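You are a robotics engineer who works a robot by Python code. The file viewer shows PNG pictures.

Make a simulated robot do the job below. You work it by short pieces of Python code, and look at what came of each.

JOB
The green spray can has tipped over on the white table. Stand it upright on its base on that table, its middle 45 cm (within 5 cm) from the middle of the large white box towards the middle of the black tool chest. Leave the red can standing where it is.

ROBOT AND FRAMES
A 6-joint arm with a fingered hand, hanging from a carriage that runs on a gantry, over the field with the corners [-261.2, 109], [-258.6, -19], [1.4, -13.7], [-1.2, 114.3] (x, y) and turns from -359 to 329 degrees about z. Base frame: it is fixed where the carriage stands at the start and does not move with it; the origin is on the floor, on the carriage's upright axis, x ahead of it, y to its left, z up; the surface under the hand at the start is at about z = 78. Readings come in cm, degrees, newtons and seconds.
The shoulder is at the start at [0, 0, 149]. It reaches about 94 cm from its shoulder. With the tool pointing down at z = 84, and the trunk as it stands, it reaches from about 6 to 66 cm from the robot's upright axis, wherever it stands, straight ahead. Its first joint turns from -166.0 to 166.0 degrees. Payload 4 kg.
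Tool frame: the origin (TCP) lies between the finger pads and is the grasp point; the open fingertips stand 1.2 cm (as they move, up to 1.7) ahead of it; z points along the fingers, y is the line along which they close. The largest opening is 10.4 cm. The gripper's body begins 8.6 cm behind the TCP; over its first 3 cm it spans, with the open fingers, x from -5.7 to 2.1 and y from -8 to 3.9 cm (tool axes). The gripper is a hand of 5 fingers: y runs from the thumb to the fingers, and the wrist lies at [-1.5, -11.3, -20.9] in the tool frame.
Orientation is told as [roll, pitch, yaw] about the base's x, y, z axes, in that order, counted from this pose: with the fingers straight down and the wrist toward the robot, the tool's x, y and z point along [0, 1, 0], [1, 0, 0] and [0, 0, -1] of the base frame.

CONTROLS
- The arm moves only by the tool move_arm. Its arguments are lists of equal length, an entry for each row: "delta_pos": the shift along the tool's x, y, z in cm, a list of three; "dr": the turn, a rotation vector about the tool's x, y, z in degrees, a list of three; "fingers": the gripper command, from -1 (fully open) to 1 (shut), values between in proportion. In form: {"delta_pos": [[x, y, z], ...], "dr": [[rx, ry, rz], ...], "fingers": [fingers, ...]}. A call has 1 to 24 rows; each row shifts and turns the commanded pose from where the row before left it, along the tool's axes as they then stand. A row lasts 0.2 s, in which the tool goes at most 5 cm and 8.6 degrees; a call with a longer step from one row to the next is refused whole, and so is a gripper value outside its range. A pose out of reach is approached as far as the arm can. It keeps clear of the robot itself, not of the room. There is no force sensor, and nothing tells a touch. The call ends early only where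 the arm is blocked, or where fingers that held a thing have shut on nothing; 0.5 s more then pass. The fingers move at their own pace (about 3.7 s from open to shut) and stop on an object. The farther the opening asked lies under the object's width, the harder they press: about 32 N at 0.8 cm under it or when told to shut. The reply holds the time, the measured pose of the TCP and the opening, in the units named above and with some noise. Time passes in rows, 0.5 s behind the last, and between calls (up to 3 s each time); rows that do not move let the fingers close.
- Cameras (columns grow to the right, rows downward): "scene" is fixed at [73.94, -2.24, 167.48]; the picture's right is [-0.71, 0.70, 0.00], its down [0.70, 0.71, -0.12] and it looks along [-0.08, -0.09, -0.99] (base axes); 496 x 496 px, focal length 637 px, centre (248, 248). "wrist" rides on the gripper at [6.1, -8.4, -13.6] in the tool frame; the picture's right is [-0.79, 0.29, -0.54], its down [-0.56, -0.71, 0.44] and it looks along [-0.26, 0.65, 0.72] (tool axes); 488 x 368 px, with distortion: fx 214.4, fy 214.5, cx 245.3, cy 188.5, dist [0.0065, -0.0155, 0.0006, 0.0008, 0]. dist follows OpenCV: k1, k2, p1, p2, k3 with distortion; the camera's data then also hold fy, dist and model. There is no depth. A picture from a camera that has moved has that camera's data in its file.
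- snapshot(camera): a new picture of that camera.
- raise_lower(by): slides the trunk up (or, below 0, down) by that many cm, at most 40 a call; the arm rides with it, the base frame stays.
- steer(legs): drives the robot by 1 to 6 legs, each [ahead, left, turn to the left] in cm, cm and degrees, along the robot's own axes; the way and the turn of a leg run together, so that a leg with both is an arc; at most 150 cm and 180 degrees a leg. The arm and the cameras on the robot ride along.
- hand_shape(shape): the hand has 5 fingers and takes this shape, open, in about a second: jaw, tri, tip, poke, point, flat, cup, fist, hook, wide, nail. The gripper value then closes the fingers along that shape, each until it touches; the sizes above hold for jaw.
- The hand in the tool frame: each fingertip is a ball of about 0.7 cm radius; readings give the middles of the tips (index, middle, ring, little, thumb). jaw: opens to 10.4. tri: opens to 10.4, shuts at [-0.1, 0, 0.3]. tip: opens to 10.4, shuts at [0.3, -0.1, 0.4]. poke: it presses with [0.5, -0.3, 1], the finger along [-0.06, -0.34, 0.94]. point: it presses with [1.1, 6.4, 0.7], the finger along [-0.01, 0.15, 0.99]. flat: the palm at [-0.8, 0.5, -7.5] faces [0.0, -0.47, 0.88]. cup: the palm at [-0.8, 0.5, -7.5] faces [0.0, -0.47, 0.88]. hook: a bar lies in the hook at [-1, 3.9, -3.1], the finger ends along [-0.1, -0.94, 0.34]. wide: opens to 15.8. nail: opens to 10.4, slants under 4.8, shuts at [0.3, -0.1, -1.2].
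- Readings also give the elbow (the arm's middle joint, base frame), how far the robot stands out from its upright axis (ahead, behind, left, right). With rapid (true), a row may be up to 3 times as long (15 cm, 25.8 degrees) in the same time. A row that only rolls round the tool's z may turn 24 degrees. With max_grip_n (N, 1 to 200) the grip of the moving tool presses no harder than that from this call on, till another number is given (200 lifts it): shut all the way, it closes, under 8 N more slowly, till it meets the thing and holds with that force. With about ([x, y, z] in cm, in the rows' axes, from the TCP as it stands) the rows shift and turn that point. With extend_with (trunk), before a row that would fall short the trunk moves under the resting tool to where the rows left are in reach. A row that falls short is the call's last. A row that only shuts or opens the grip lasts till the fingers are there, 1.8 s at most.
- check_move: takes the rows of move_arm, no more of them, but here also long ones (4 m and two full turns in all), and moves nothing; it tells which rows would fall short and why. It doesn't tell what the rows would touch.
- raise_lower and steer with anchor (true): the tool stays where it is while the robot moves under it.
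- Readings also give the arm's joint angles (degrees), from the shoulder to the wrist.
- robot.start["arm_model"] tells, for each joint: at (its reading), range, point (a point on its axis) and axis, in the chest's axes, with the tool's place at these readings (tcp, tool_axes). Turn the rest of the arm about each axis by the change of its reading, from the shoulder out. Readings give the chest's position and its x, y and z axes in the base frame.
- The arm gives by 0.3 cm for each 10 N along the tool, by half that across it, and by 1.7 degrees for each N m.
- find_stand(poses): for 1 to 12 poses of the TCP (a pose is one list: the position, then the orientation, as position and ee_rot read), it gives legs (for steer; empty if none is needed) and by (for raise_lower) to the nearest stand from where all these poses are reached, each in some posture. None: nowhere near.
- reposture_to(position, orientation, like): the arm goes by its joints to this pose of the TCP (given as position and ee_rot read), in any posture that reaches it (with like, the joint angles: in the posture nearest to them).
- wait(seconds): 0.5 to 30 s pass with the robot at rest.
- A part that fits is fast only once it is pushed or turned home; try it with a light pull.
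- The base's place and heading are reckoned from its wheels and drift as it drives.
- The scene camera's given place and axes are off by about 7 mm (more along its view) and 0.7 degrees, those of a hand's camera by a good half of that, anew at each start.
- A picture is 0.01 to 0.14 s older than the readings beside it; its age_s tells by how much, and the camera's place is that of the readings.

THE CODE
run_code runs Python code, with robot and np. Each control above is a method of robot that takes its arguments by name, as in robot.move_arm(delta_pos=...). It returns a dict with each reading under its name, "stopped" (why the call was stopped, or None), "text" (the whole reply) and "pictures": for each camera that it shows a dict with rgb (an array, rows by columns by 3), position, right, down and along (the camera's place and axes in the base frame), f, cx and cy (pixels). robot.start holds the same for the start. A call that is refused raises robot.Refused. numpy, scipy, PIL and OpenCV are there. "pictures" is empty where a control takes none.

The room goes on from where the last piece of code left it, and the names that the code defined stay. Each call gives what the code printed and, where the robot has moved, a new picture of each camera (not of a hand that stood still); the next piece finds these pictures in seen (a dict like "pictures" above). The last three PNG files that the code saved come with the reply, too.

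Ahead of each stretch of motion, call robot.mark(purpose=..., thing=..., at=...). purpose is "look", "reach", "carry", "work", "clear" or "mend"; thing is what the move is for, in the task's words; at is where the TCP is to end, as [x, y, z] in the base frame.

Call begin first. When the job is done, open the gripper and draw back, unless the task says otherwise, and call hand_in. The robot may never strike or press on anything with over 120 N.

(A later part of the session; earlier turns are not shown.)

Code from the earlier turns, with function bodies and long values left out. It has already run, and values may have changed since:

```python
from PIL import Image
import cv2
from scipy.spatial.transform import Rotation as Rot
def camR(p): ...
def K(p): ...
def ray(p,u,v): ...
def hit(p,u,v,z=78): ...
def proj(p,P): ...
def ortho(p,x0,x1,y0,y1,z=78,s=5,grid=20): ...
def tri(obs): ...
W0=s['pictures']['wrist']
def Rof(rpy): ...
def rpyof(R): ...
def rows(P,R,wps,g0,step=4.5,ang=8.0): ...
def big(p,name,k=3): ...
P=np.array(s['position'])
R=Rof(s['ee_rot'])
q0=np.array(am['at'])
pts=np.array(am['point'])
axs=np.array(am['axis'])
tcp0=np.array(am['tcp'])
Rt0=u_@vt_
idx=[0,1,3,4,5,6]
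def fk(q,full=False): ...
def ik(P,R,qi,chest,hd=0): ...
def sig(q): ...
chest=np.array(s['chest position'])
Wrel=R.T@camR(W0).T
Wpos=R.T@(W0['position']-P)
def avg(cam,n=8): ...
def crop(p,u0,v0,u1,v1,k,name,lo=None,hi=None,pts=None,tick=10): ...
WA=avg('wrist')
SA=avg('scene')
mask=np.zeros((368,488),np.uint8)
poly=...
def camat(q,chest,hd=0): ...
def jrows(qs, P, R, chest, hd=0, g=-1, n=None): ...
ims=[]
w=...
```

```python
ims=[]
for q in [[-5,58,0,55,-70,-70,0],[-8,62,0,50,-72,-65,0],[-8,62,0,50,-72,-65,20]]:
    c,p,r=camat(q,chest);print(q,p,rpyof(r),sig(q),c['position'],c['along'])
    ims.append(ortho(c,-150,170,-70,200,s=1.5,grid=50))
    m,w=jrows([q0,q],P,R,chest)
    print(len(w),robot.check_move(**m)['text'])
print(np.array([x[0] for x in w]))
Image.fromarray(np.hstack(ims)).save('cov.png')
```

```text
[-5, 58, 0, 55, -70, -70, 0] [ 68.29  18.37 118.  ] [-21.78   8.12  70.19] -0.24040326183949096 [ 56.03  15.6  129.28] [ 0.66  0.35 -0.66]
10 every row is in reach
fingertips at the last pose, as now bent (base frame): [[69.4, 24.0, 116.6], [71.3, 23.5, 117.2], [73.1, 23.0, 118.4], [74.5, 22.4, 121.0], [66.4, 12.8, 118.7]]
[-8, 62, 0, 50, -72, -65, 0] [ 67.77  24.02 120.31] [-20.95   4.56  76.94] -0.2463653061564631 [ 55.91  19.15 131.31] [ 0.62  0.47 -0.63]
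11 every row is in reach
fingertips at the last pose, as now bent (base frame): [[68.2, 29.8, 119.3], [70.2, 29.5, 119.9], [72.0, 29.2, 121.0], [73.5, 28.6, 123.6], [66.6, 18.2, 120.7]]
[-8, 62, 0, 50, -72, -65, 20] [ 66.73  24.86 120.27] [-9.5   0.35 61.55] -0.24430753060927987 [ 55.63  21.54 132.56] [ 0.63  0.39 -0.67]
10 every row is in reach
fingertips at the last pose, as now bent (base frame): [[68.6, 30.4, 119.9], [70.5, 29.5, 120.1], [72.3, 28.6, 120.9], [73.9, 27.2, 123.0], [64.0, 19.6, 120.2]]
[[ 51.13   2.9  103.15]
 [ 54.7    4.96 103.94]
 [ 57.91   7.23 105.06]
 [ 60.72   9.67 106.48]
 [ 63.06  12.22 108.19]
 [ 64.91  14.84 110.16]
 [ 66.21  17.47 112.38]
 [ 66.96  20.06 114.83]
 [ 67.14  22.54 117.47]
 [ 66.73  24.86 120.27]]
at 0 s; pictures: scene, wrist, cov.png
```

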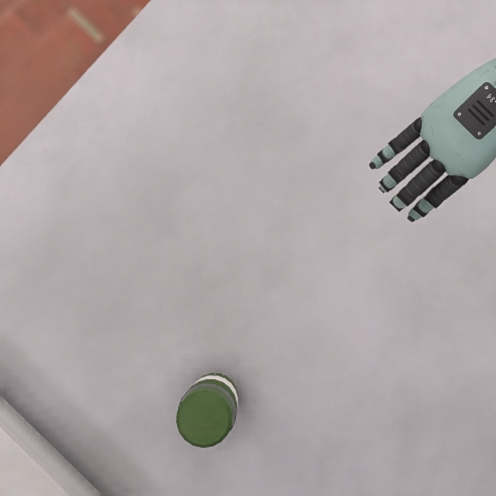

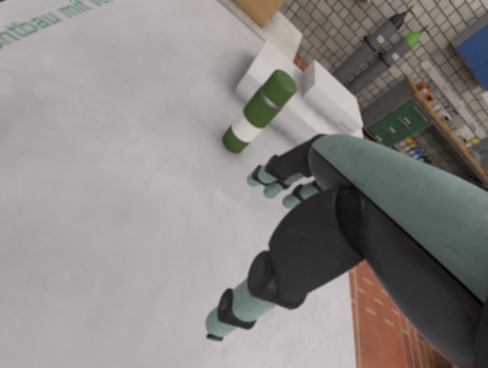

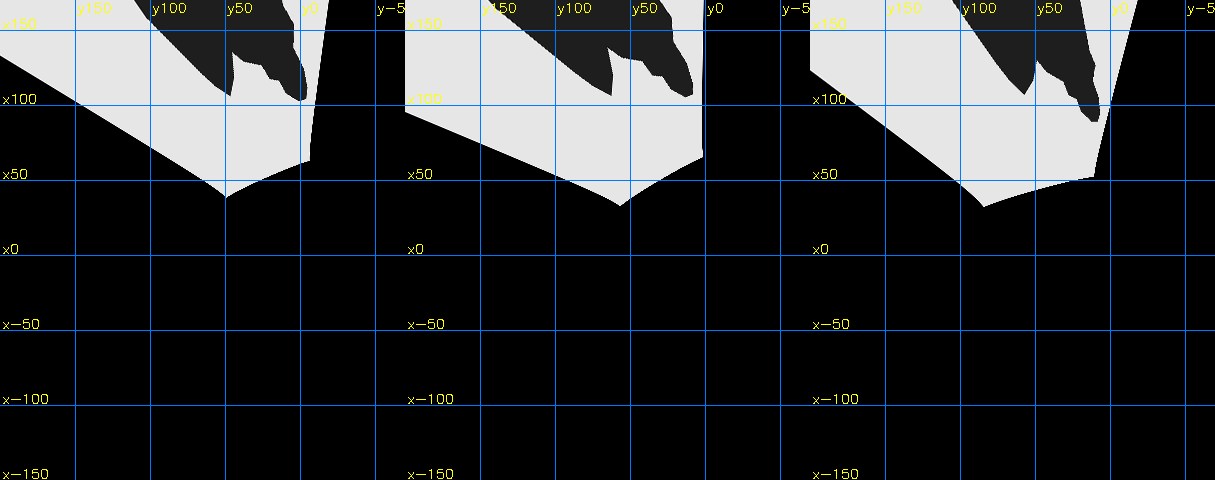

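```python
ims=[]
for q in [[-8,62,0,45,-75,-40,0],[-10,55,0,60,-75,-45,0],[-10,60,0,52,-76,-42,-10]]:
    c,p,r=camat(q,chest);print(q,p,rpyof(r),sig(q),c['position'],c['along'])
    ims.append(ortho(c,-150,170,-70,200,s=1.5,grid=50))
    m,w=jrows([q0,q],P,R,chest)
    print(len(w),robot.check_move(**m)['text'])
print(np.array([x[0] for x in w]))
Image.fromarray(np.hstack(ims)).save('cov.png')
```

```text
[-8, 62, 0, 45, -75, -40, 0] [ 65.22  32.6  122.5 ] [-17.16 -16.79  87.44] -0.2177923088766392 [ 54.99  21.93 130.68] [ 0.49  0.77 -0.4 ]
12 every row is in reach
fingertips at the last pose, as now bent (base frame): [[64.6, 38.3, 123.7], [66.6, 38.2, 124.2], [68.5, 37.8, 125.2], [70.2, 36.7, 127.4], [65.1, 27.0, 120.7]]
[-10, 55, 0, 60, -75, -45, 0] [ 63.84  33.24 121.88] [-24.84 -13.56  89.72] -0.3049629306082562 [ 52.66  22.99 129.31] [ 0.54  0.75 -0.38]
12 every row is in reach
fingertips at the last pose, as now bent (base frame): [[63.0, 39.0, 122.6], [65.0, 38.9, 123.4], [66.7, 38.6, 124.6], [68.1, 37.6, 127.1], [63.9, 27.5, 120.4]]
[-10, 60, 0, 52, -76, -42, -10] [ 64.86  34.17 123.69] [-29.93 -11.91  98.51] -0.25859445483349264 [ 54.52  22.63 130.41] [ 0.47  0.81 -0.35]
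13 every row is in reach
fingertips at the last pose, as now bent (base frame): [[63.2, 39.8, 124.2], [65.1, 40.0, 125.2], [66.8, 39.9, 126.5], [68.1, 39.1, 129.1], [65.9, 28.5, 122.4]]
[[ 50.71   2.7  103.3 ]
 [ 53.94   4.6  104.13]
 [ 56.9    6.77 105.14]
 [ 59.57   9.18 106.34]
 [ 61.89  11.78 107.71]
 [ 63.82  14.54 109.24]
 [ 65.34  17.42 110.92]
 [ 66.42  20.35 112.75]
 [ 67.04  23.3  114.7 ]
 [ 67.19  26.21 116.78]
 [ 66.88  29.03 118.98]
 [ 66.1   31.7  121.28]
 [ 64.86  34.17 123.69]]
at 0 s; pictures: scene, wrist, cov.png
```

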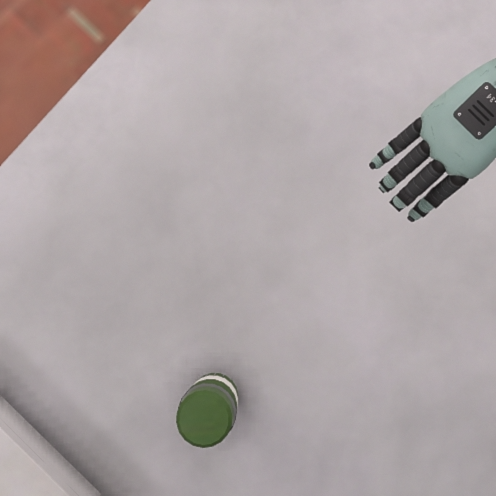

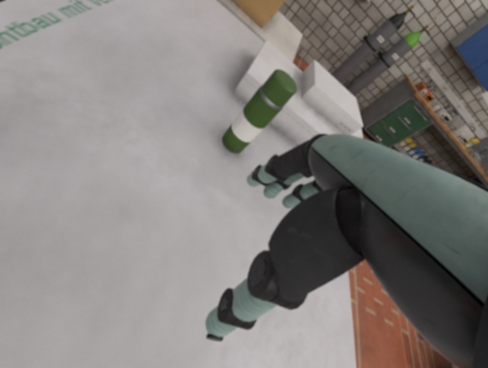

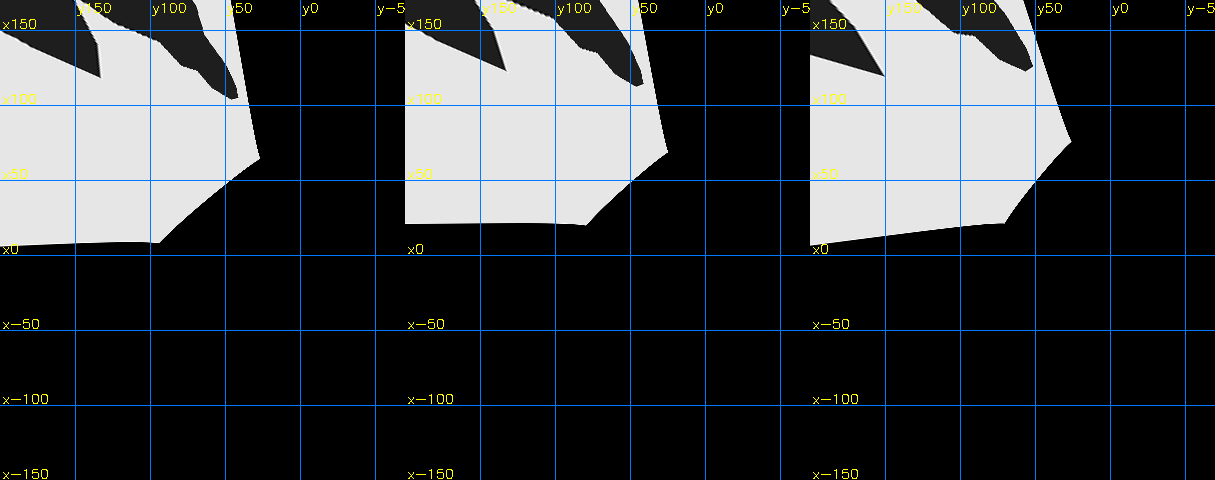

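```python
q1=[-8,62,0,45,-75,-40,-5]
m,w=jrows([q0,q1],P,R,chest)
ck=robot.check_move(**m)['text'];print(ck)
assert ck.startswith('every')
robot.mark(purpose='look',thing='black tool chest',at=[float(x) for x in w[-1][0].round(1)])
r1=robot.move_arm(**m);print(r1['text'])
W1=avg('wrist')
def upright(p,name,f=620,size=1400,az=None,el=None):
    a=np.array(p['along'],float)
    if az is not None: a=np.array([np.cos(np.radians(el))*np.cos(np.radians(az)),np.cos(np.radians(el))*np.sin(np.radians(az)),np.sin(np.radians(el))])
    rt=np.cross(a,[0,0,1]);rt/=np.linalg.norm(rt);dn=np.cross(a,rt)
    U,V=np.meshgrid(np.arange(size)-size/2,np.arange(size)-size/2)
    D=a+U[...,None]/f*rt+V[...,None]/f*dn
    uv=proj(p,p['position']+D.reshape(-1,3)).reshape(size,size,2).astype(np.float32)
    im=cv2.remap(p['rgb'],uv[...,0],uv[...,1],cv2.INTER_CUBIC)
    Image.fromarray(im).save(name)
    return dict(rgb=im,position=p['position'],right=rt,down=dn,along=a,f=f,cx=size/2,cy=size/2)
U1=upright(W1,'u1.png')
```

```text
every row is in reach
fingertips at the last pose, as now bent (base frame): [[64.5, 38.2, 123.5], [66.5, 38.2, 124.2], [68.3, 37.9, 125.3], [70.0, 36.9, 127.6], [65.8, 26.8, 120.8]]
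time: 3.0
position: [65.51, 32.32, 122.74]
ee_rot: [-21.2, -15.4, 91.3]
finger_gap: 10.37
shape: jaw
fingertips: [[1.13, 5.81, 0.28], [-0.98, 5.91, 0.35], [-3.11, 5.84, 0.05], [-5.47, 5.54, -1.85], [0.03, -5.93, 0.18]]
joint angles: [-7.9, 62.0, 0.0, 45.3, -75.4, -40.1, -4.5]
elbow: [34.64, 4.84, 134.65]
joints allow a turn about the tool's z of: [70.0, -10.0]
trunk travel left (down, up): [-44.0, 15.8]
robot x, y, heading: [-0.12, 0.1, -0.1]
stands out: [70.8, 9.4, 39.4, 9.4]
chest position: [-0.11, 0.03, 148.92]
chest axes: [[1.0, 0.0, 0.0], [0.0, 1.0, 0.0], [0.0, 0.0, 1.0]]
at 3 s; pictures: scene, wrist, u1.png
```

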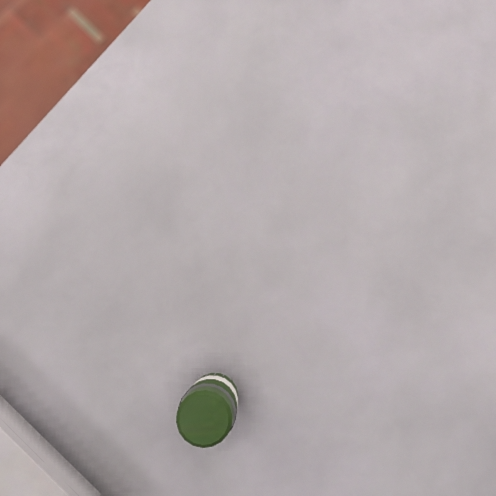

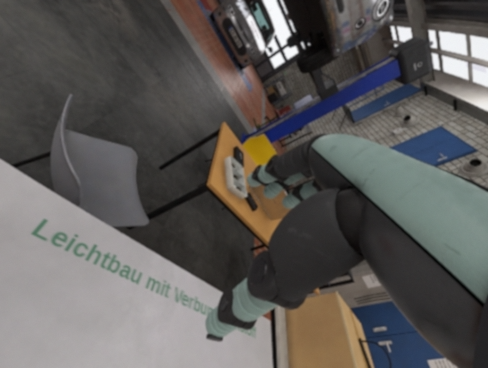

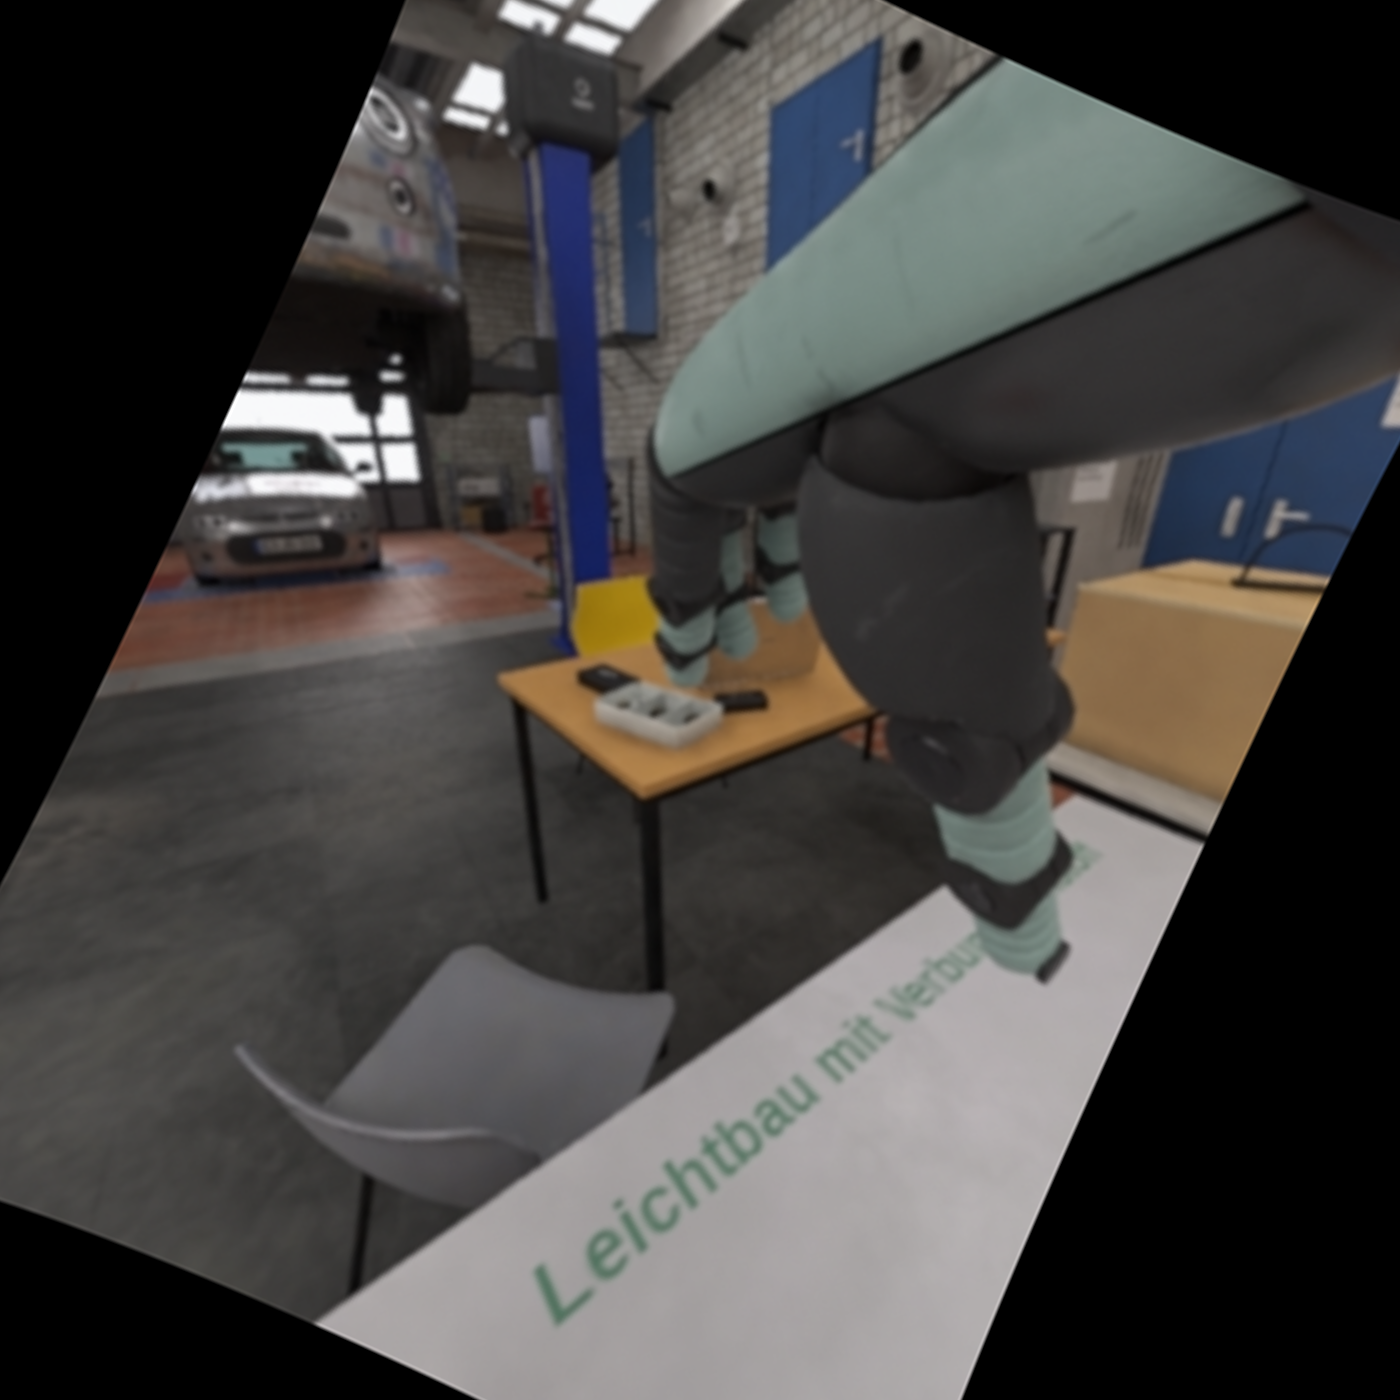

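```python
p1=np.array(r1['position']);at=Rot.from_euler('z',90,degrees=True).apply(p1)
robot.mark(purpose='look',thing='black tool chest',at=[float(x) for x in at.round(1)])
r2=robot.steer(legs=[[0,0,90]]);print(r2['text'])
W2=avg('wrist');U2=upright(W2,'u2.png');print(W2['position'],W2['along'])
```

```text
time: 7.2
position: [-34.16, 64.73, 122.71]
ee_rot: [-21.3, -15.5, -177.2]
finger_gap: 10.36
shape: jaw
fingertips: [[1.13, 5.81, 0.28], [-0.98, 5.91, 0.35], [-3.11, 5.84, 0.05], [-5.47, 5.54, -1.85], [0.03, -5.93, 0.18]]
joint angles: [-7.9, 62.0, 0.0, 45.4, -75.4, -40.1, -4.4]
elbow: [-5.71, 34.31, 134.66]
trunk travel left (down, up): [-44.0, 15.8]
robot x, y, heading: [-0.13, 0.12, 91.7]
stands out: [70.8, 9.4, 39.3, 9.4]
chest position: [-0.12, 0.03, 148.92]
chest axes: [[-0.0277, 0.9996, 0.0], [-0.9996, -0.0277, 0.0001], [0.0001, 0.0, 1.0]]
[-22.8   54.55 130.28] [-0.8   0.46 -0.38]
at 7 s; pictures: scene, wrist, u2.png
```

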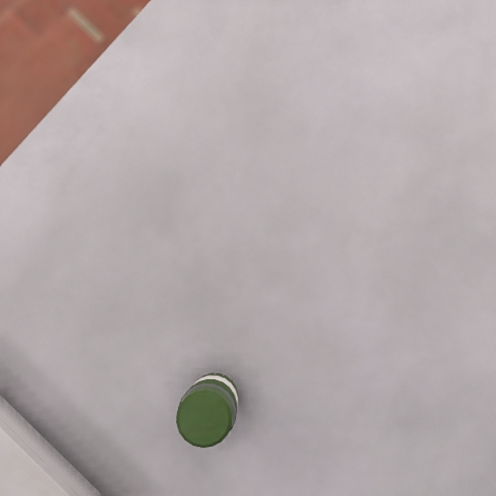

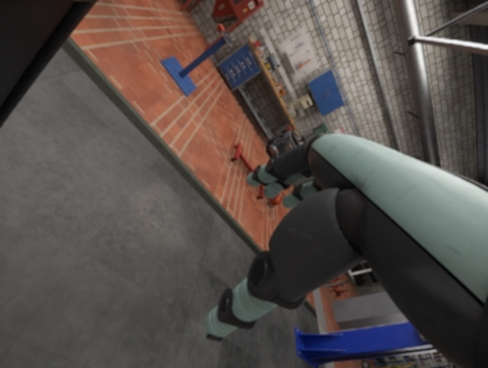

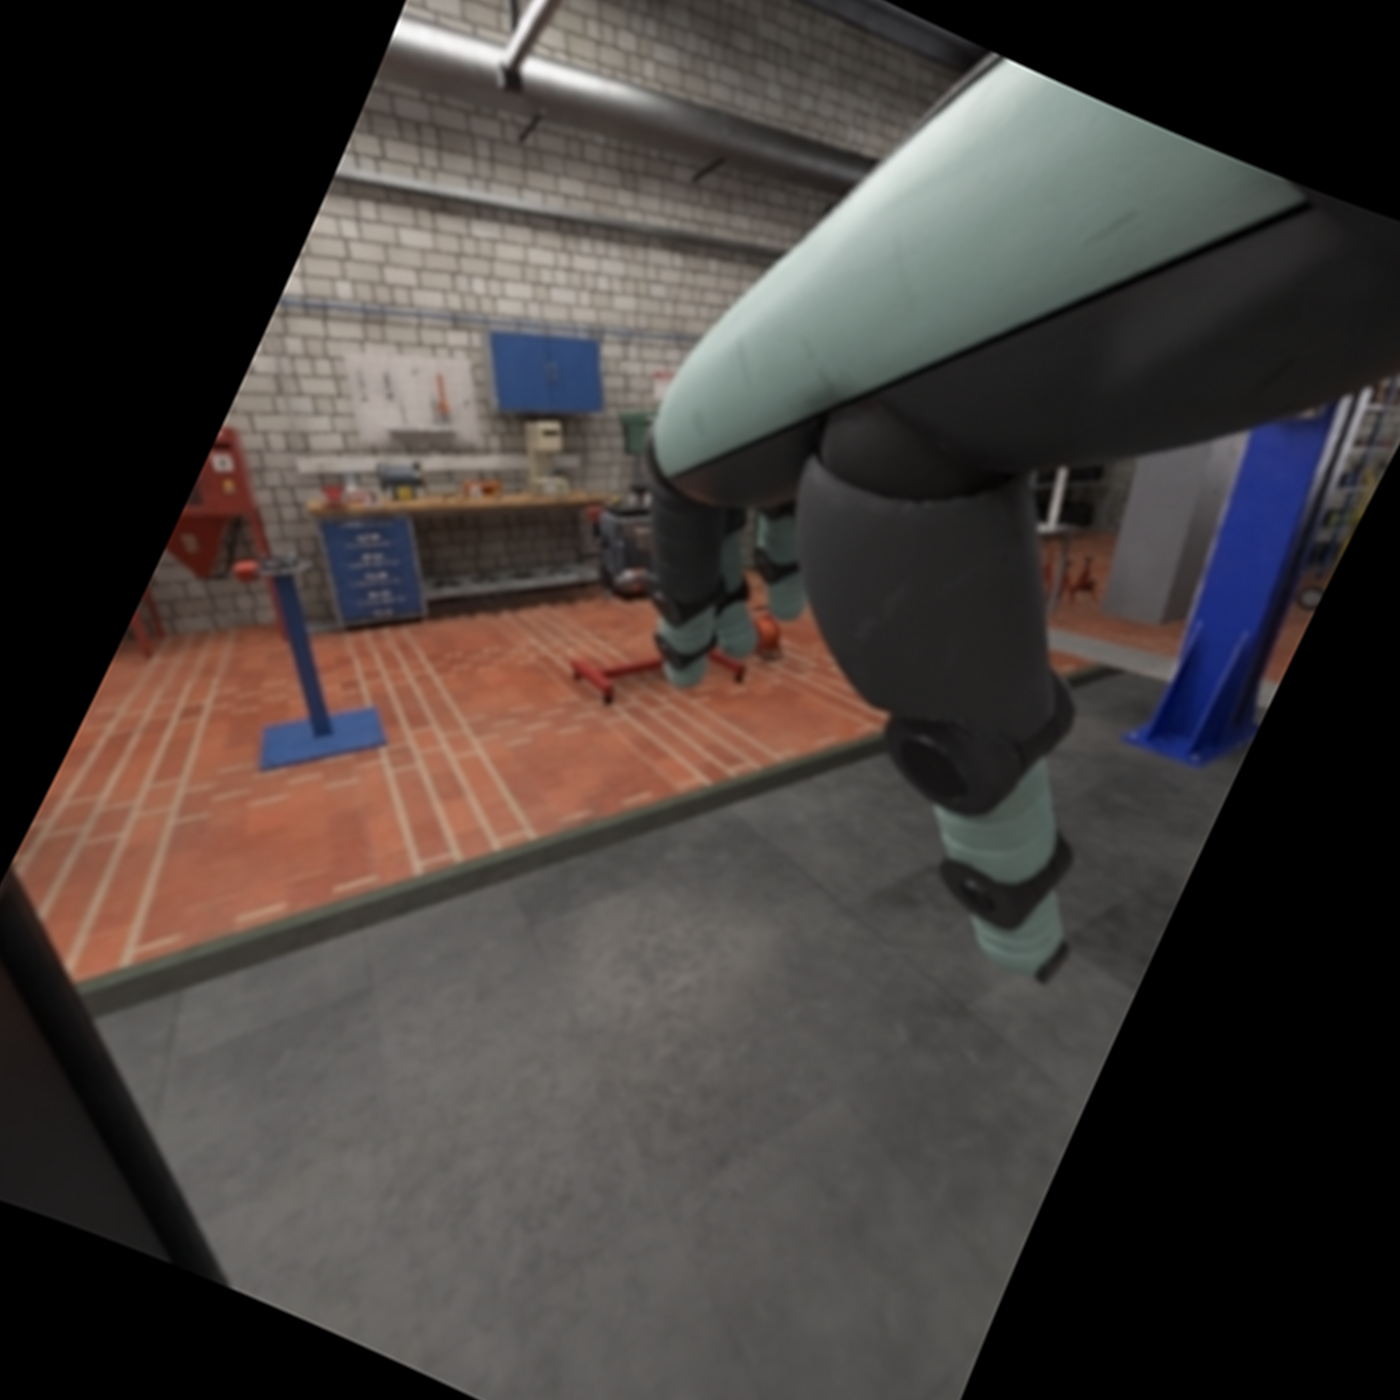

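```python
for z in [78,90,100,105,110,115,120]:
    print(z,hit(U2,14,865,z),hit(U2,230,1285,z),hit(U2,2,1198,z))
print(ray(U2,14,865),ray(U2,230,1285))
crop(W2,0,0,140,150,7,'c1.png',0,90)
print('table left edge',hit(U1,315,1323),hit(U1,1075,797))
```

```text
78 [-127.78    8.77   78.  ] [-58.83  38.8   78.  ] [-73.65  23.41  78.  ]
90 [-103.68   19.28   90.  ] [-50.56  42.42  90.  ] [-61.97  30.56  90.  ]
100 [-83.6   28.03 100.  ] [-43.67  45.43 100.  ] [-52.25  36.52 100.  ]
105 [-73.56  32.41 105.  ] [-40.22  46.94 105.  ] [-47.39  39.49 105.  ]
110 [-63.52  36.79 110.  ] [-36.77  48.44 110.  ] [-42.52  42.47 110.  ]
115 [-53.48  41.17 115.  ] [-33.33  49.95 115.  ] [-37.66  45.45 115.  ]
120 [-43.44  45.55 120.  ] [-29.88  51.45 120.  ] [-32.8   48.43 120.  ]
[-0.83 -0.36 -0.42] [-0.55 -0.24 -0.8 ]
table left edge [45.34 52.51 78.  ] [150.87  63.06  78.  ]
at 7 s; pictures: c1.png
```

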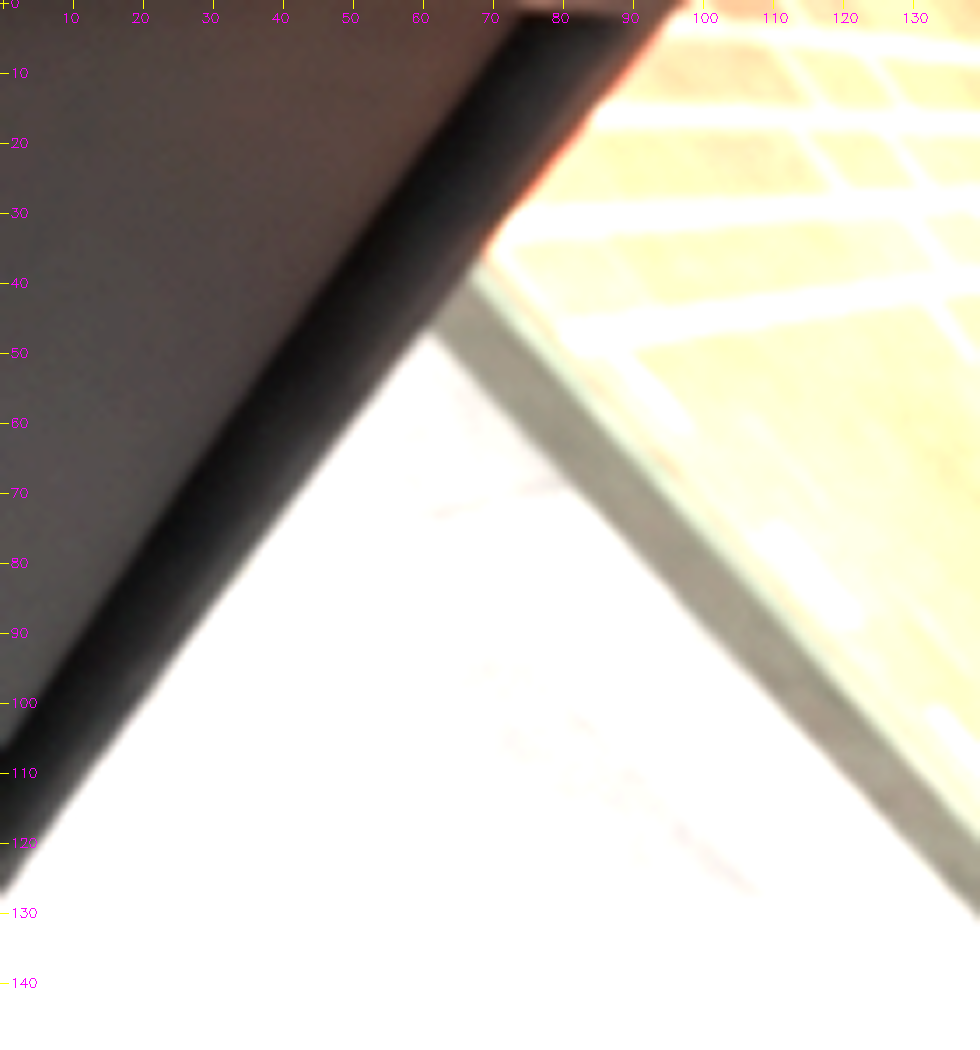

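```python
hd=91.7;qc=np.array(r2['joint angles'])
# fast FK
def rotm(a,t):
    a=a/np.linalg.norm(a);Kx=np.array([[0,-a[2],a[1]],[a[2],0,-a[0]],[-a[1],a[0],0]]);return np.eye(3)+np.sin(t)*Kx+(1-np.cos(t))*Kx@Kx
def fk(q,full=False):
    R=np.eye(3);t=np.zeros(3);J=[]
    for i in idx:
        J.append(R@pts[i]+t);Ri=rotm(axs[i],np.radians(q[i]-q0[i]));t=t+R@(pts[i]-Ri@pts[i]);R=R@Ri
    if full: return R@tcp0+t,R@Rt0,np.array(J)
    return R@tcp0+t,R@Rt0
T_pts=np.array([[x,y+0.1*x,80] for x in range(-45,31,15) for y in range(-48,47,13)],float)
C_pts=np.array([[-52,41,120],[-44,-35,120],[-97,36,120],[-89,-39,120],[-52,41,78],[-44,-35,78]],float)
def segd(A,B,pt):
    d=B-A;t=np.clip(((pt-A)*d).sum(-1)/(d*d).sum(-1),0,1);return np.linalg.norm(A+d*t[...,None]-pt,axis=-1)
def score(q,chest,hd,verbose=False):
    Rc=rotm(np.array([0,0,1.]),np.radians(hd));p,r,J=fk(q,True);p=Rc@p+chest;r=Rc@r;J=J@Rc.T+chest
    cp=p+r@Wpos;M=(r@Wrel).T
    A=np.vstack([T_pts,C_pts]);c=(A-cp)@M.T;z=np.maximum(c[:,2],1e-3)
    u=214.4*c[:,0]/z+245.3;v=214.5*c[:,1]/z+188.5
    ok=(c[:,2]>0)&(u>4)&(u<484)&(v>4)&(v<364)
    ok[ok]&=mask[v[ok].astype(int),u[ok].astype(int)]==0
    if ok.sum()<15: return -9,p,cp,M[2]
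    sph=[(chest+[0,0,h],10) for h in (0,12,24,36)]+[(J[1]+(J[2]-J[1])*t,6) for t in (.3,.55,.8,1)]+[(J[2]+(J[3]-J[2])*t,5) for t in (.35,.7,1)]
    for c_,r_ in sph: ok&=segd(cp,A,c_)>r_
    body=np.vstack([J[2:],p]);pen=0
    for b in body:
        if b[2]<112: pen+=(112-b[2])*.1
        if b[0]<-22 and b[1]<62 and b[2]<160: pen+=(-22-b[0])*.1
    if verbose: print(ok[:-6].mean(),ok[-6:])
    return ok[:-6].mean()+0.7*ok[-6:].mean()-pen-np.abs(q-qc).max()/400,p,cp,M[2]
rs=np.random.default_rng(0);res=[]
lo=np.array([-10,0,0,25,-82,-112,-150]);hi=np.array([150,120,0,145,82,112,150])
for _ in range(60000):
    q=rs.uniform(lo,hi);res.append((score(q,chest,hd)[0],q))
res.sort(key=lambda a:-a[0]);out=[]
for sc,q in res[:16]:
    for it in range(700):
        q2=np.clip(q+rs.normal(0,5,7),lo,hi);s2=score(q2,chest,hd)[0]
        if s2>sc: sc,q=s2,q2
    out.append((sc,q))
for sc,q in sorted(out,key=lambda a:-a[0]):
    print(q.round(),score(q,chest,hd,True),'maxsig',round(max(sig(qc+(q-qc)*t) for t in np.linspace(0,1,12)),3))
```

```text
0.6666666666666666 [ True  True  True  True  True  True]
[ 46. 120.   0. 121. -82.  81. -90.] (np.float64(1.0635825706528048), array([-12.25,   5.19, 168.56]), array([ -8.77,  14.07, 182.5 ]), array([-0.21, -0.35, -0.91])) maxsig -0.114
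0.6666666666666666 [ True  True  True  True  True  True]
[ 48. 120.   0. 125. -77.  81. -91.] (np.float64(1.0631220711616634), array([-12.16,   4.61, 166.65]), array([ -9.44,  12.54, 181.32]), array([-0.18, -0.28, -0.94])) maxsig -0.123
0.625 [ True  True  True  True  True  True]
[ 47. 117.   0. 130. -82.  75. -77.] (np.float64(1.0364609629136607), array([-13.12,   8.78, 164.18]), array([ -8.08,  16.31, 178.44]), array([-0.25, -0.27, -0.93])) maxsig -0.146
0.625 [ True  True  True  True  True  True]
[ 45. 117.   0. 134. -67.  76. -75.] (np.float64(1.0345699171526752), array([-13.86,   4.84, 162.74]), array([-10.61,  11.97, 177.7 ]), array([-0.19, -0.23, -0.95])) maxsig -0.159
0.625 [ True  True  True  True  True  True]
[ 52. 118.   0. 130. -59.  78. -65.] (np.float64(1.030452348151074), array([-13.85,   4.33, 165.68]), array([ -9.27,  12.25, 179.87]), array([-0.25, -0.29, -0.92])) maxsig -0.161
0.6041666666666666 [ True  True  True  True  True  True]
[ 43. 107.   0. 141. -58.  73. -60.] (np.float64(1.022499850951428), array([-13.98,   5.27, 160.25]), array([ -9.13,  13.71, 174.05]), array([-0.28, -0.32, -0.9 ])) maxsig -0.214
0.5833333333333334 [ True  True  True  True  True  True]
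[ 26. 110.   0. 145. -72.  66. -61.] (np.float64(1.0187329153923146), array([-17.87,   5.84, 157.92]), array([-13.43,  13.46, 172.33]), array([-0.27, -0.26, -0.93])) maxsig -0.195
0.6041666666666666 [ True  True  True  True  True  True]
[ 54.  99.   0. 141. -71.  77. -75.] (np.float64(1.0104726608616859), array([ -9.03,  10.04, 158.82]), array([ -2.65,  18.47, 172.  ]), array([-0.35, -0.33, -0.88])) maxsig -0.201
0.625 [ True  True  True  True  True  True]
[ 108.  120.    0.  129.   38.   88. -111.] (np.float64(1.0052150596584755), array([ -5.96,  -7.06, 162.73]), array([ -5.22, -11.55, 178.99]), array([-0.23,  0.32, -0.92])) maxsig -0.155
0.6041666666666666 [ True  True  True  True  True  True]
[101. 120.   0. 127.  64.  88. -73.] (np.float64(0.9550146586965622), array([ -3.56, -10.99, 163.38]), array([ -2.27, -14.1 , 179.93]), array([-0.26,  0.25, -0.93])) maxsig -0.117
0.5416666666666666 [ True  True  True  True  True  True]
[ 41.  93.   0. 141. -82.  75. -32.] (np.float64(0.9538890777250519), array([-10.67,  14.4 , 156.37]), array([ -0.66,  24.55, 165.43]), array([-0.48, -0.54, -0.69])) maxsig -0.204
0.6458333333333334 [ True  True  True  True  True  True]
[125. 114.   0. 131.  82.  83. -86.] (np.float64(0.9523333333333333), array([ -3.8 , -12.56, 159.83]), array([ -1.99, -18.25, 175.63]), array([-0.3 ,  0.38, -0.88])) maxsig -0.132
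0.5625 [ True  True  True  True  True  True]
[ 112.  119.    0.  132.   41.   85. -113.] (np.float64(0.9495734809692322), array([ -6.46,  -7.6 , 161.65]), array([ -5.36, -12.11, 177.89]), array([-0.25,  0.32, -0.91])) maxsig -0.162
0.5625 [ True  True  True  True  True  True]
[ 120.  111.    0.  138.   43.   84. -115.] (np.float64(0.9438402567580582), array([ -5.45,  -8.27, 158.05]), array([ -4.07, -13.35, 174.1 ]), array([-0.27,  0.36, -0.89])) maxsig -0.192
0.5 [ True  True  True  True  True  True]
[109. 120.   0. 133.  36.  79. -62.] (np.float64(0.9031453341110569), array([-11.84,  -7.78, 163.25]), array([ -9.92,  -5.79, 179.92]), array([-0.2 ,  0.07, -0.98])) maxsig -0.162
0.5416666666666666 [ True  True  True  True  True  True]
[123. 106.   0. 138.  75.  78. -48.] (np.float64(0.8664096604766794), array([ -6.59, -14.91, 158.38]), array([ -3.71, -15.15, 175.02]), array([-0.28,  0.18, -0.94])) maxsig -0.184
at 7 s; pictures: none, as the robot has not moved
```

```python
T_pts=np.array([[x,y+0.1*x,80] for x in range(-30,31,15) for y in range(-48,47,13)],float)
C_pts=np.array([[-82,32,105],[-82,-50,105],[-130,32,105],[-130,-50,105],[-60,40,110],[-60,-30,110]],float)
for dz in (0,15):
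    ch=chest+[0,0,dz];res=[]
    lo=np.array([-10,0,0,26,-82,-112,-150]);hi=np.array([150,100,0,145,82,30,150])
    for _ in range(40000):
        q=rs.uniform(lo,hi);res.append((score(q,ch,hd)[0],q))
    res.sort(key=lambda a:-a[0]);out=[]
    for sc,q in res[:8]:
        for it in range(900):
            q2=np.clip(q+rs.normal(0,5,7),lo,hi);s2=score(q2,ch,hd)[0]
            if s2>sc: sc,q=s2,q2
        out.append((sc,q))
    print('dz',dz)
    for sc,q in sorted(out,key=lambda a:-a[0]):
        print(q.round(),score(q,ch,hd,True),'maxsig',round(max(sig(qc+(q-qc)*t) for t in np.linspace(0,1,12)),3))
```

```text
dz 0
0.7 [ True False False False  True False]
[  13.   80.    0.   26.   36. -112.  107.] (np.float64(0.6542939707685312), array([ 11.84,  70.28, 128.04]), array([ 21.24,  71.73, 142.  ]), array([-0.4 , -0.19, -0.9 ])) maxsig 0.05
0.675 [ True False False False  True False]
[  29.   71.    0.   26.   30. -112.  106.] (np.float64(0.6316386626536813), array([ 28.87,  60.62, 117.61]), array([ 38.96,  62.35, 131.03]), array([-0.46, -0.24, -0.85])) maxsig 0.066
0.675 [False False False False False False]
[  63.   66.    0.   30.    2. -112.   40.] (np.float64(0.4806950397345362), array([ 50.88,  31.99, 113.98]), array([ 57.59,  39.41, 127.59]), array([-0.23, -0.39, -0.89])) maxsig 0.12
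0.725 [False False False False False False]
[ 109.   66.    0.   26.  -50. -112. -133.] (np.float64(0.4032626644996604), array([ 60.7 , -20.88, 112.01]), array([ 62.51, -22.82, 128.69]), array([-0.3 ,  0.06, -0.95])) maxsig -0.03
0.725 [False False False False False False]
[ 132.   88.    0.   26.   10. -112.  144.] (np.float64(0.3551171426224977), array([ 56.42, -47.17, 137.74]), array([ 52.39, -53.04, 153.05]), array([ 0.05,  0.29, -0.96])) maxsig 0.102
0.675 [False False False False False False]
[ 132.   65.    0.   26.   -9. -112.    2.] (np.float64(0.3248405207308727), array([ 43.2 , -35.66, 112.31]), array([ 52.53, -34.35, 126.34]), array([-0.37, -0.07, -0.92])) maxsig 0.084
0.65 [False False False False False False]
[ 121.   88.    0.   27.   14. -111.  127.] (np.float64(0.3217713574894481), array([ 64.64, -35.39, 138.61]), array([ 62.67, -42.23, 153.92]), array([-0.03,  0.27, -0.96])) maxsig 0.11
0.625 [False False False False False False]
[ 102.   97.    0.   26.    8. -112.  125.] (np.float64(0.3004873712135227), array([ 73.07, -11.17, 148.95]), array([ 72.5 , -17.11, 164.75]), array([-0.03,  0.17, -0.99])) maxsig 0.104
dz 15
1.0 [False False False False False False]
[  51.   52.    0.   26.  -14. -105.  -21.] (np.float64(0.8375156680736494), array([ 36.97,  31.76, 114.17]), array([ 36.2 ,  40.09, 128.84]), array([-0.03, -0.32, -0.95])) maxsig 0.056
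1.0 [False False False False False False]
[  34.   54.    0.   27.  -10. -106.   -6.] (np.float64(0.8344022050445314), array([ 25.99,  43.31, 116.35]), array([ 23.44,  52.36, 130.38]), array([ 0.09, -0.37, -0.92])) maxsig 0.083
1.0 [False False False False False False]
[  48.   48.    0.   30.   -9. -106.  -26.] (np.float64(0.8333315021828296), array([ 34.41,  31.66, 112.12]), array([ 33.87,  40.03, 126.78]), array([-0.05, -0.33, -0.94])) maxsig 0.099
1.0 [False False False False False False]
[  58.   47.    0.   33.   -8. -108.  -30.] (np.float64(0.8303676504667918), array([ 39.29,  25.31, 112.45]), array([ 39.88,  33.37, 127.29]), array([-0.1 , -0.3 , -0.95])) maxsig 0.124
0.975 [False False False False False False]
[  11.   53.    0.   26.  -32. -108.   36.] (np.float64(0.8049954750863008), array([  5.61,  48.11, 114.79]), array([ -1.32,  57.73, 126.82]), array([ 0.35, -0.42, -0.84])) maxsig 0.004
1.0 [False False False False False False]
[  79.   52.    0.   26.   -1. -112.  -87.] (np.float64(0.7823548737887677), array([ 47.83,   7.12, 114.74]), array([ 51.15,   9.73, 131.09]), array([-0.33, -0.01, -0.94])) maxsig 0.091
0.625 [False  True  True  True False  True]
[  78.   65.    0.   26.   18. -112.  126.] (np.float64(0.7651731175958841), array([ 60.87,  16.48, 124.87]), array([ 69.9 ,  10.94, 138.03]), array([-0.58,  0.13, -0.81])) maxsig 0.105
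1.0 [False False False False False False]
[  88.   52.    0.   26.   -6. -112.  -97.] (np.float64(0.7609607949637955), array([ 49.09,  -0.43, 114.15]), array([ 52.66,   0.53, 130.63]), array([-0.36,  0.07, -0.93])) maxsig 0.087
at 7 s; pictures: none, as the robot has not moved
```

```python
def boxedges(x0,x1,y0,y1,z0,z1):
    V=np.array([[x,y,z] for x in (x0,x1) for y in (y0,y1) for z in (z0,z1)],float)
    return [(V[i],V[j]) for i in range(8) for j in range(i) if (V[i]!=V[j]).sum()==1]
def draw(c,E,col,im=None,k=1):
    im=c['rgb'].copy() if im is None else im
    for a,b in E:
        uv=(proj(c,a+(b-a)*np.linspace(0,1,60)[:,None])+.5)*k-.5
        for i in range(59):
            if uv[i,0]>-3000 and uv[i+1,0]>-3000: cv2.line(im,tuple(uv[i].round().astype(int).tolist()),tuple(uv[i+1].round().astype(int).tolist()),col,1,cv2.LINE_AA)
    return im
ims=[]
for cx,cy,h in [(-5,60,140),(-5,75,155),(-8,90,160),(-8,105,170),(-8,105,185),(-8,108,200)]:
    c,p,r=camat(qc,np.array([cx,cy,148.9]),h);print(cx,cy,h,p,c['position'])
    im=draw(c,boxedges(-130,-82,-45,29,10,100),(0,0,255));im=draw(c,boxedges(-98,-53,-30,41,78,118),(255,0,0),im);im=draw(c,boxedges(-10,150,-52,47,76,78),(0,160,0),im);ims.append(im)
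Image.fromarray(np.vstack([np.hstack(ims[:3]),np.hstack(ims[3:])])).save('cov.png')
```

```text
-5 60 140 [-76.05  77.38 122.64] [-61.14  79.19 130.38]
-5 75 155 [-78.12  73.4  122.64] [-64.2   79.01 130.38]
-8 90 160 [-80.71  82.03 122.64] [-67.32  88.83 130.38]
-8 105 170 [-78.22  84.53 122.64] [-66.22  93.55 130.38]
-8 105 185 [-70.53  67.05 122.64] [-61.27  78.87 130.38]
-8 108 200 [-58.58  55.16 122.64] [-52.69  68.97 130.38]
at 7 s; pictures: cov.png
```

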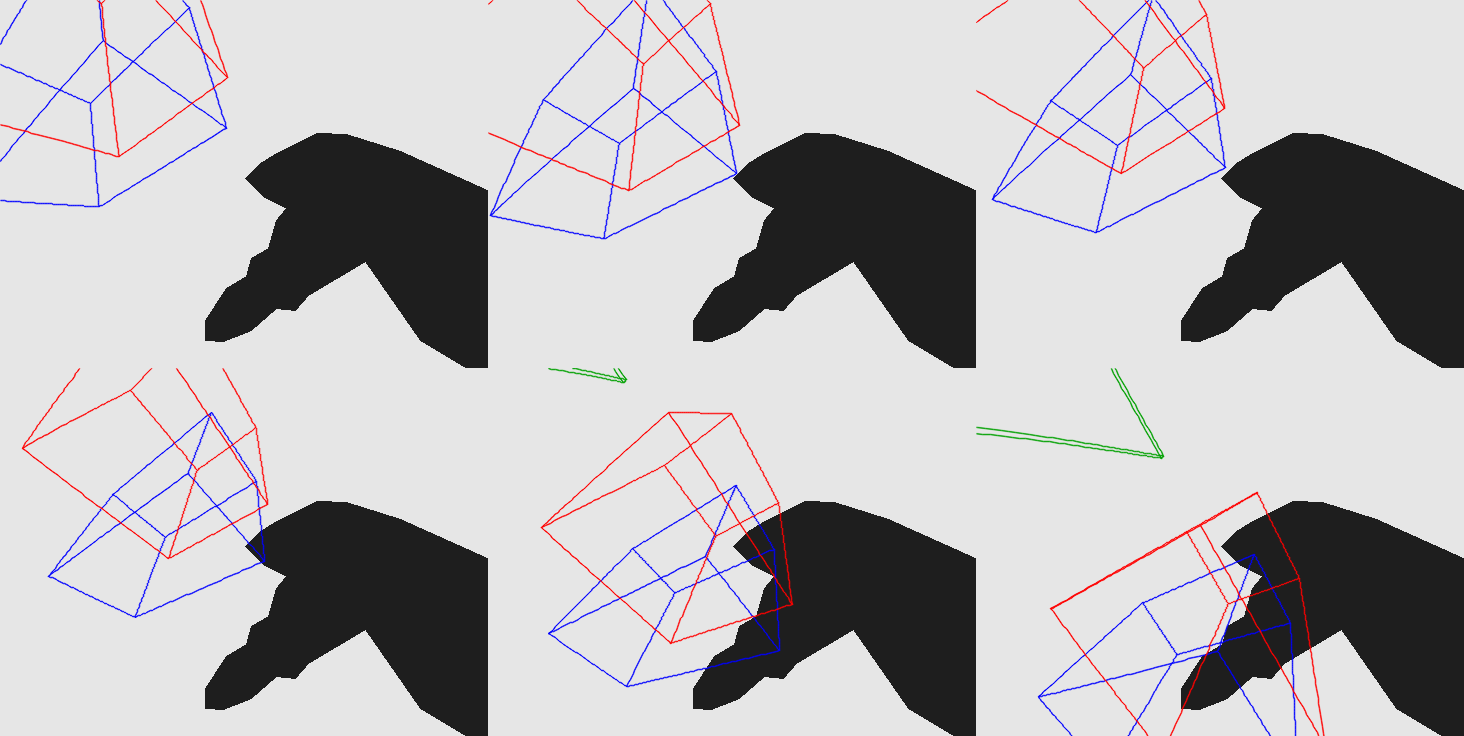

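```python
def legto(pose,x,y,h):
    th=np.radians(h-pose[2]);d=rotm(np.array([0,0,1.]),-np.radians(pose[2]))[:2,:2]@(np.array([x,y])-pose[:2])
    if abs(th)>1e-6:
        V=np.array([[np.sin(th),-(1-np.cos(th))],[1-np.cos(th),np.sin(th)]])/th;d=np.linalg.solve(V,d)
    return [round(float(d[0]),1),round(float(d[1]),1),round(float(np.degrees(th)),1)]
at=camat(qc,np.array([-12,102,148.9]),168)[1]
robot.mark(purpose='look',thing='black tool chest',at=[float(x) for x in at.round(1)])
r3=robot.steer(legs=[[48,-6,36]]);print(r3['stopped'],r3['robot x, y, heading'],r3['position'])
W3=avg('wrist');U3=upright(W3,'u3.png')
b=np.array(r3['robot x, y, heading'])
if r3['stopped'] is None and abs(b[0]+10)<5 and abs(b[1]-47)<5:
    r4=robot.steer(legs=[legto(b,-12,102,168)]);print(r4['text'])
    W4=avg('wrist');U4=upright(W4,'u4.png');print(W4['position'],W4['along'])
```

```text
None [-9.86, 45.98, 127.0] [-75.02, 79.13, 122.69]
time: 13.4
position: [-82.57, 83.27, 122.62]
ee_rot: [-21.2, -15.6, -99.9]
finger_gap: 10.37
shape: jaw
fingertips: [[1.13, 5.81, 0.28], [-0.98, 5.91, 0.35], [-3.11, 5.84, 0.05], [-5.47, 5.54, -1.85], [0.03, -5.93, 0.18]]
joint angles: [-7.9, 62.0, 0.0, 45.3, -75.4, -40.1, -4.5]
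elbow: [-46.73, 104.35, 134.53]
trunk travel left (down, up): [-44.0, 15.8]
robot x, y, heading: [-11.99, 102.26, 169.2]
stands out: [70.8, 9.4, 39.3, 9.4]
chest position: [-11.9, 102.2, 148.82]
chest axes: [[-0.9811, 0.1933, 0.0], [-0.1933, -0.9811, 0.0], [0.0, 0.0, 1.0]]
[-70.19  92.28 130.23] [-0.62 -0.68 -0.38]
at 13 s; pictures: scene, wrist, u3.png, u4.png
```

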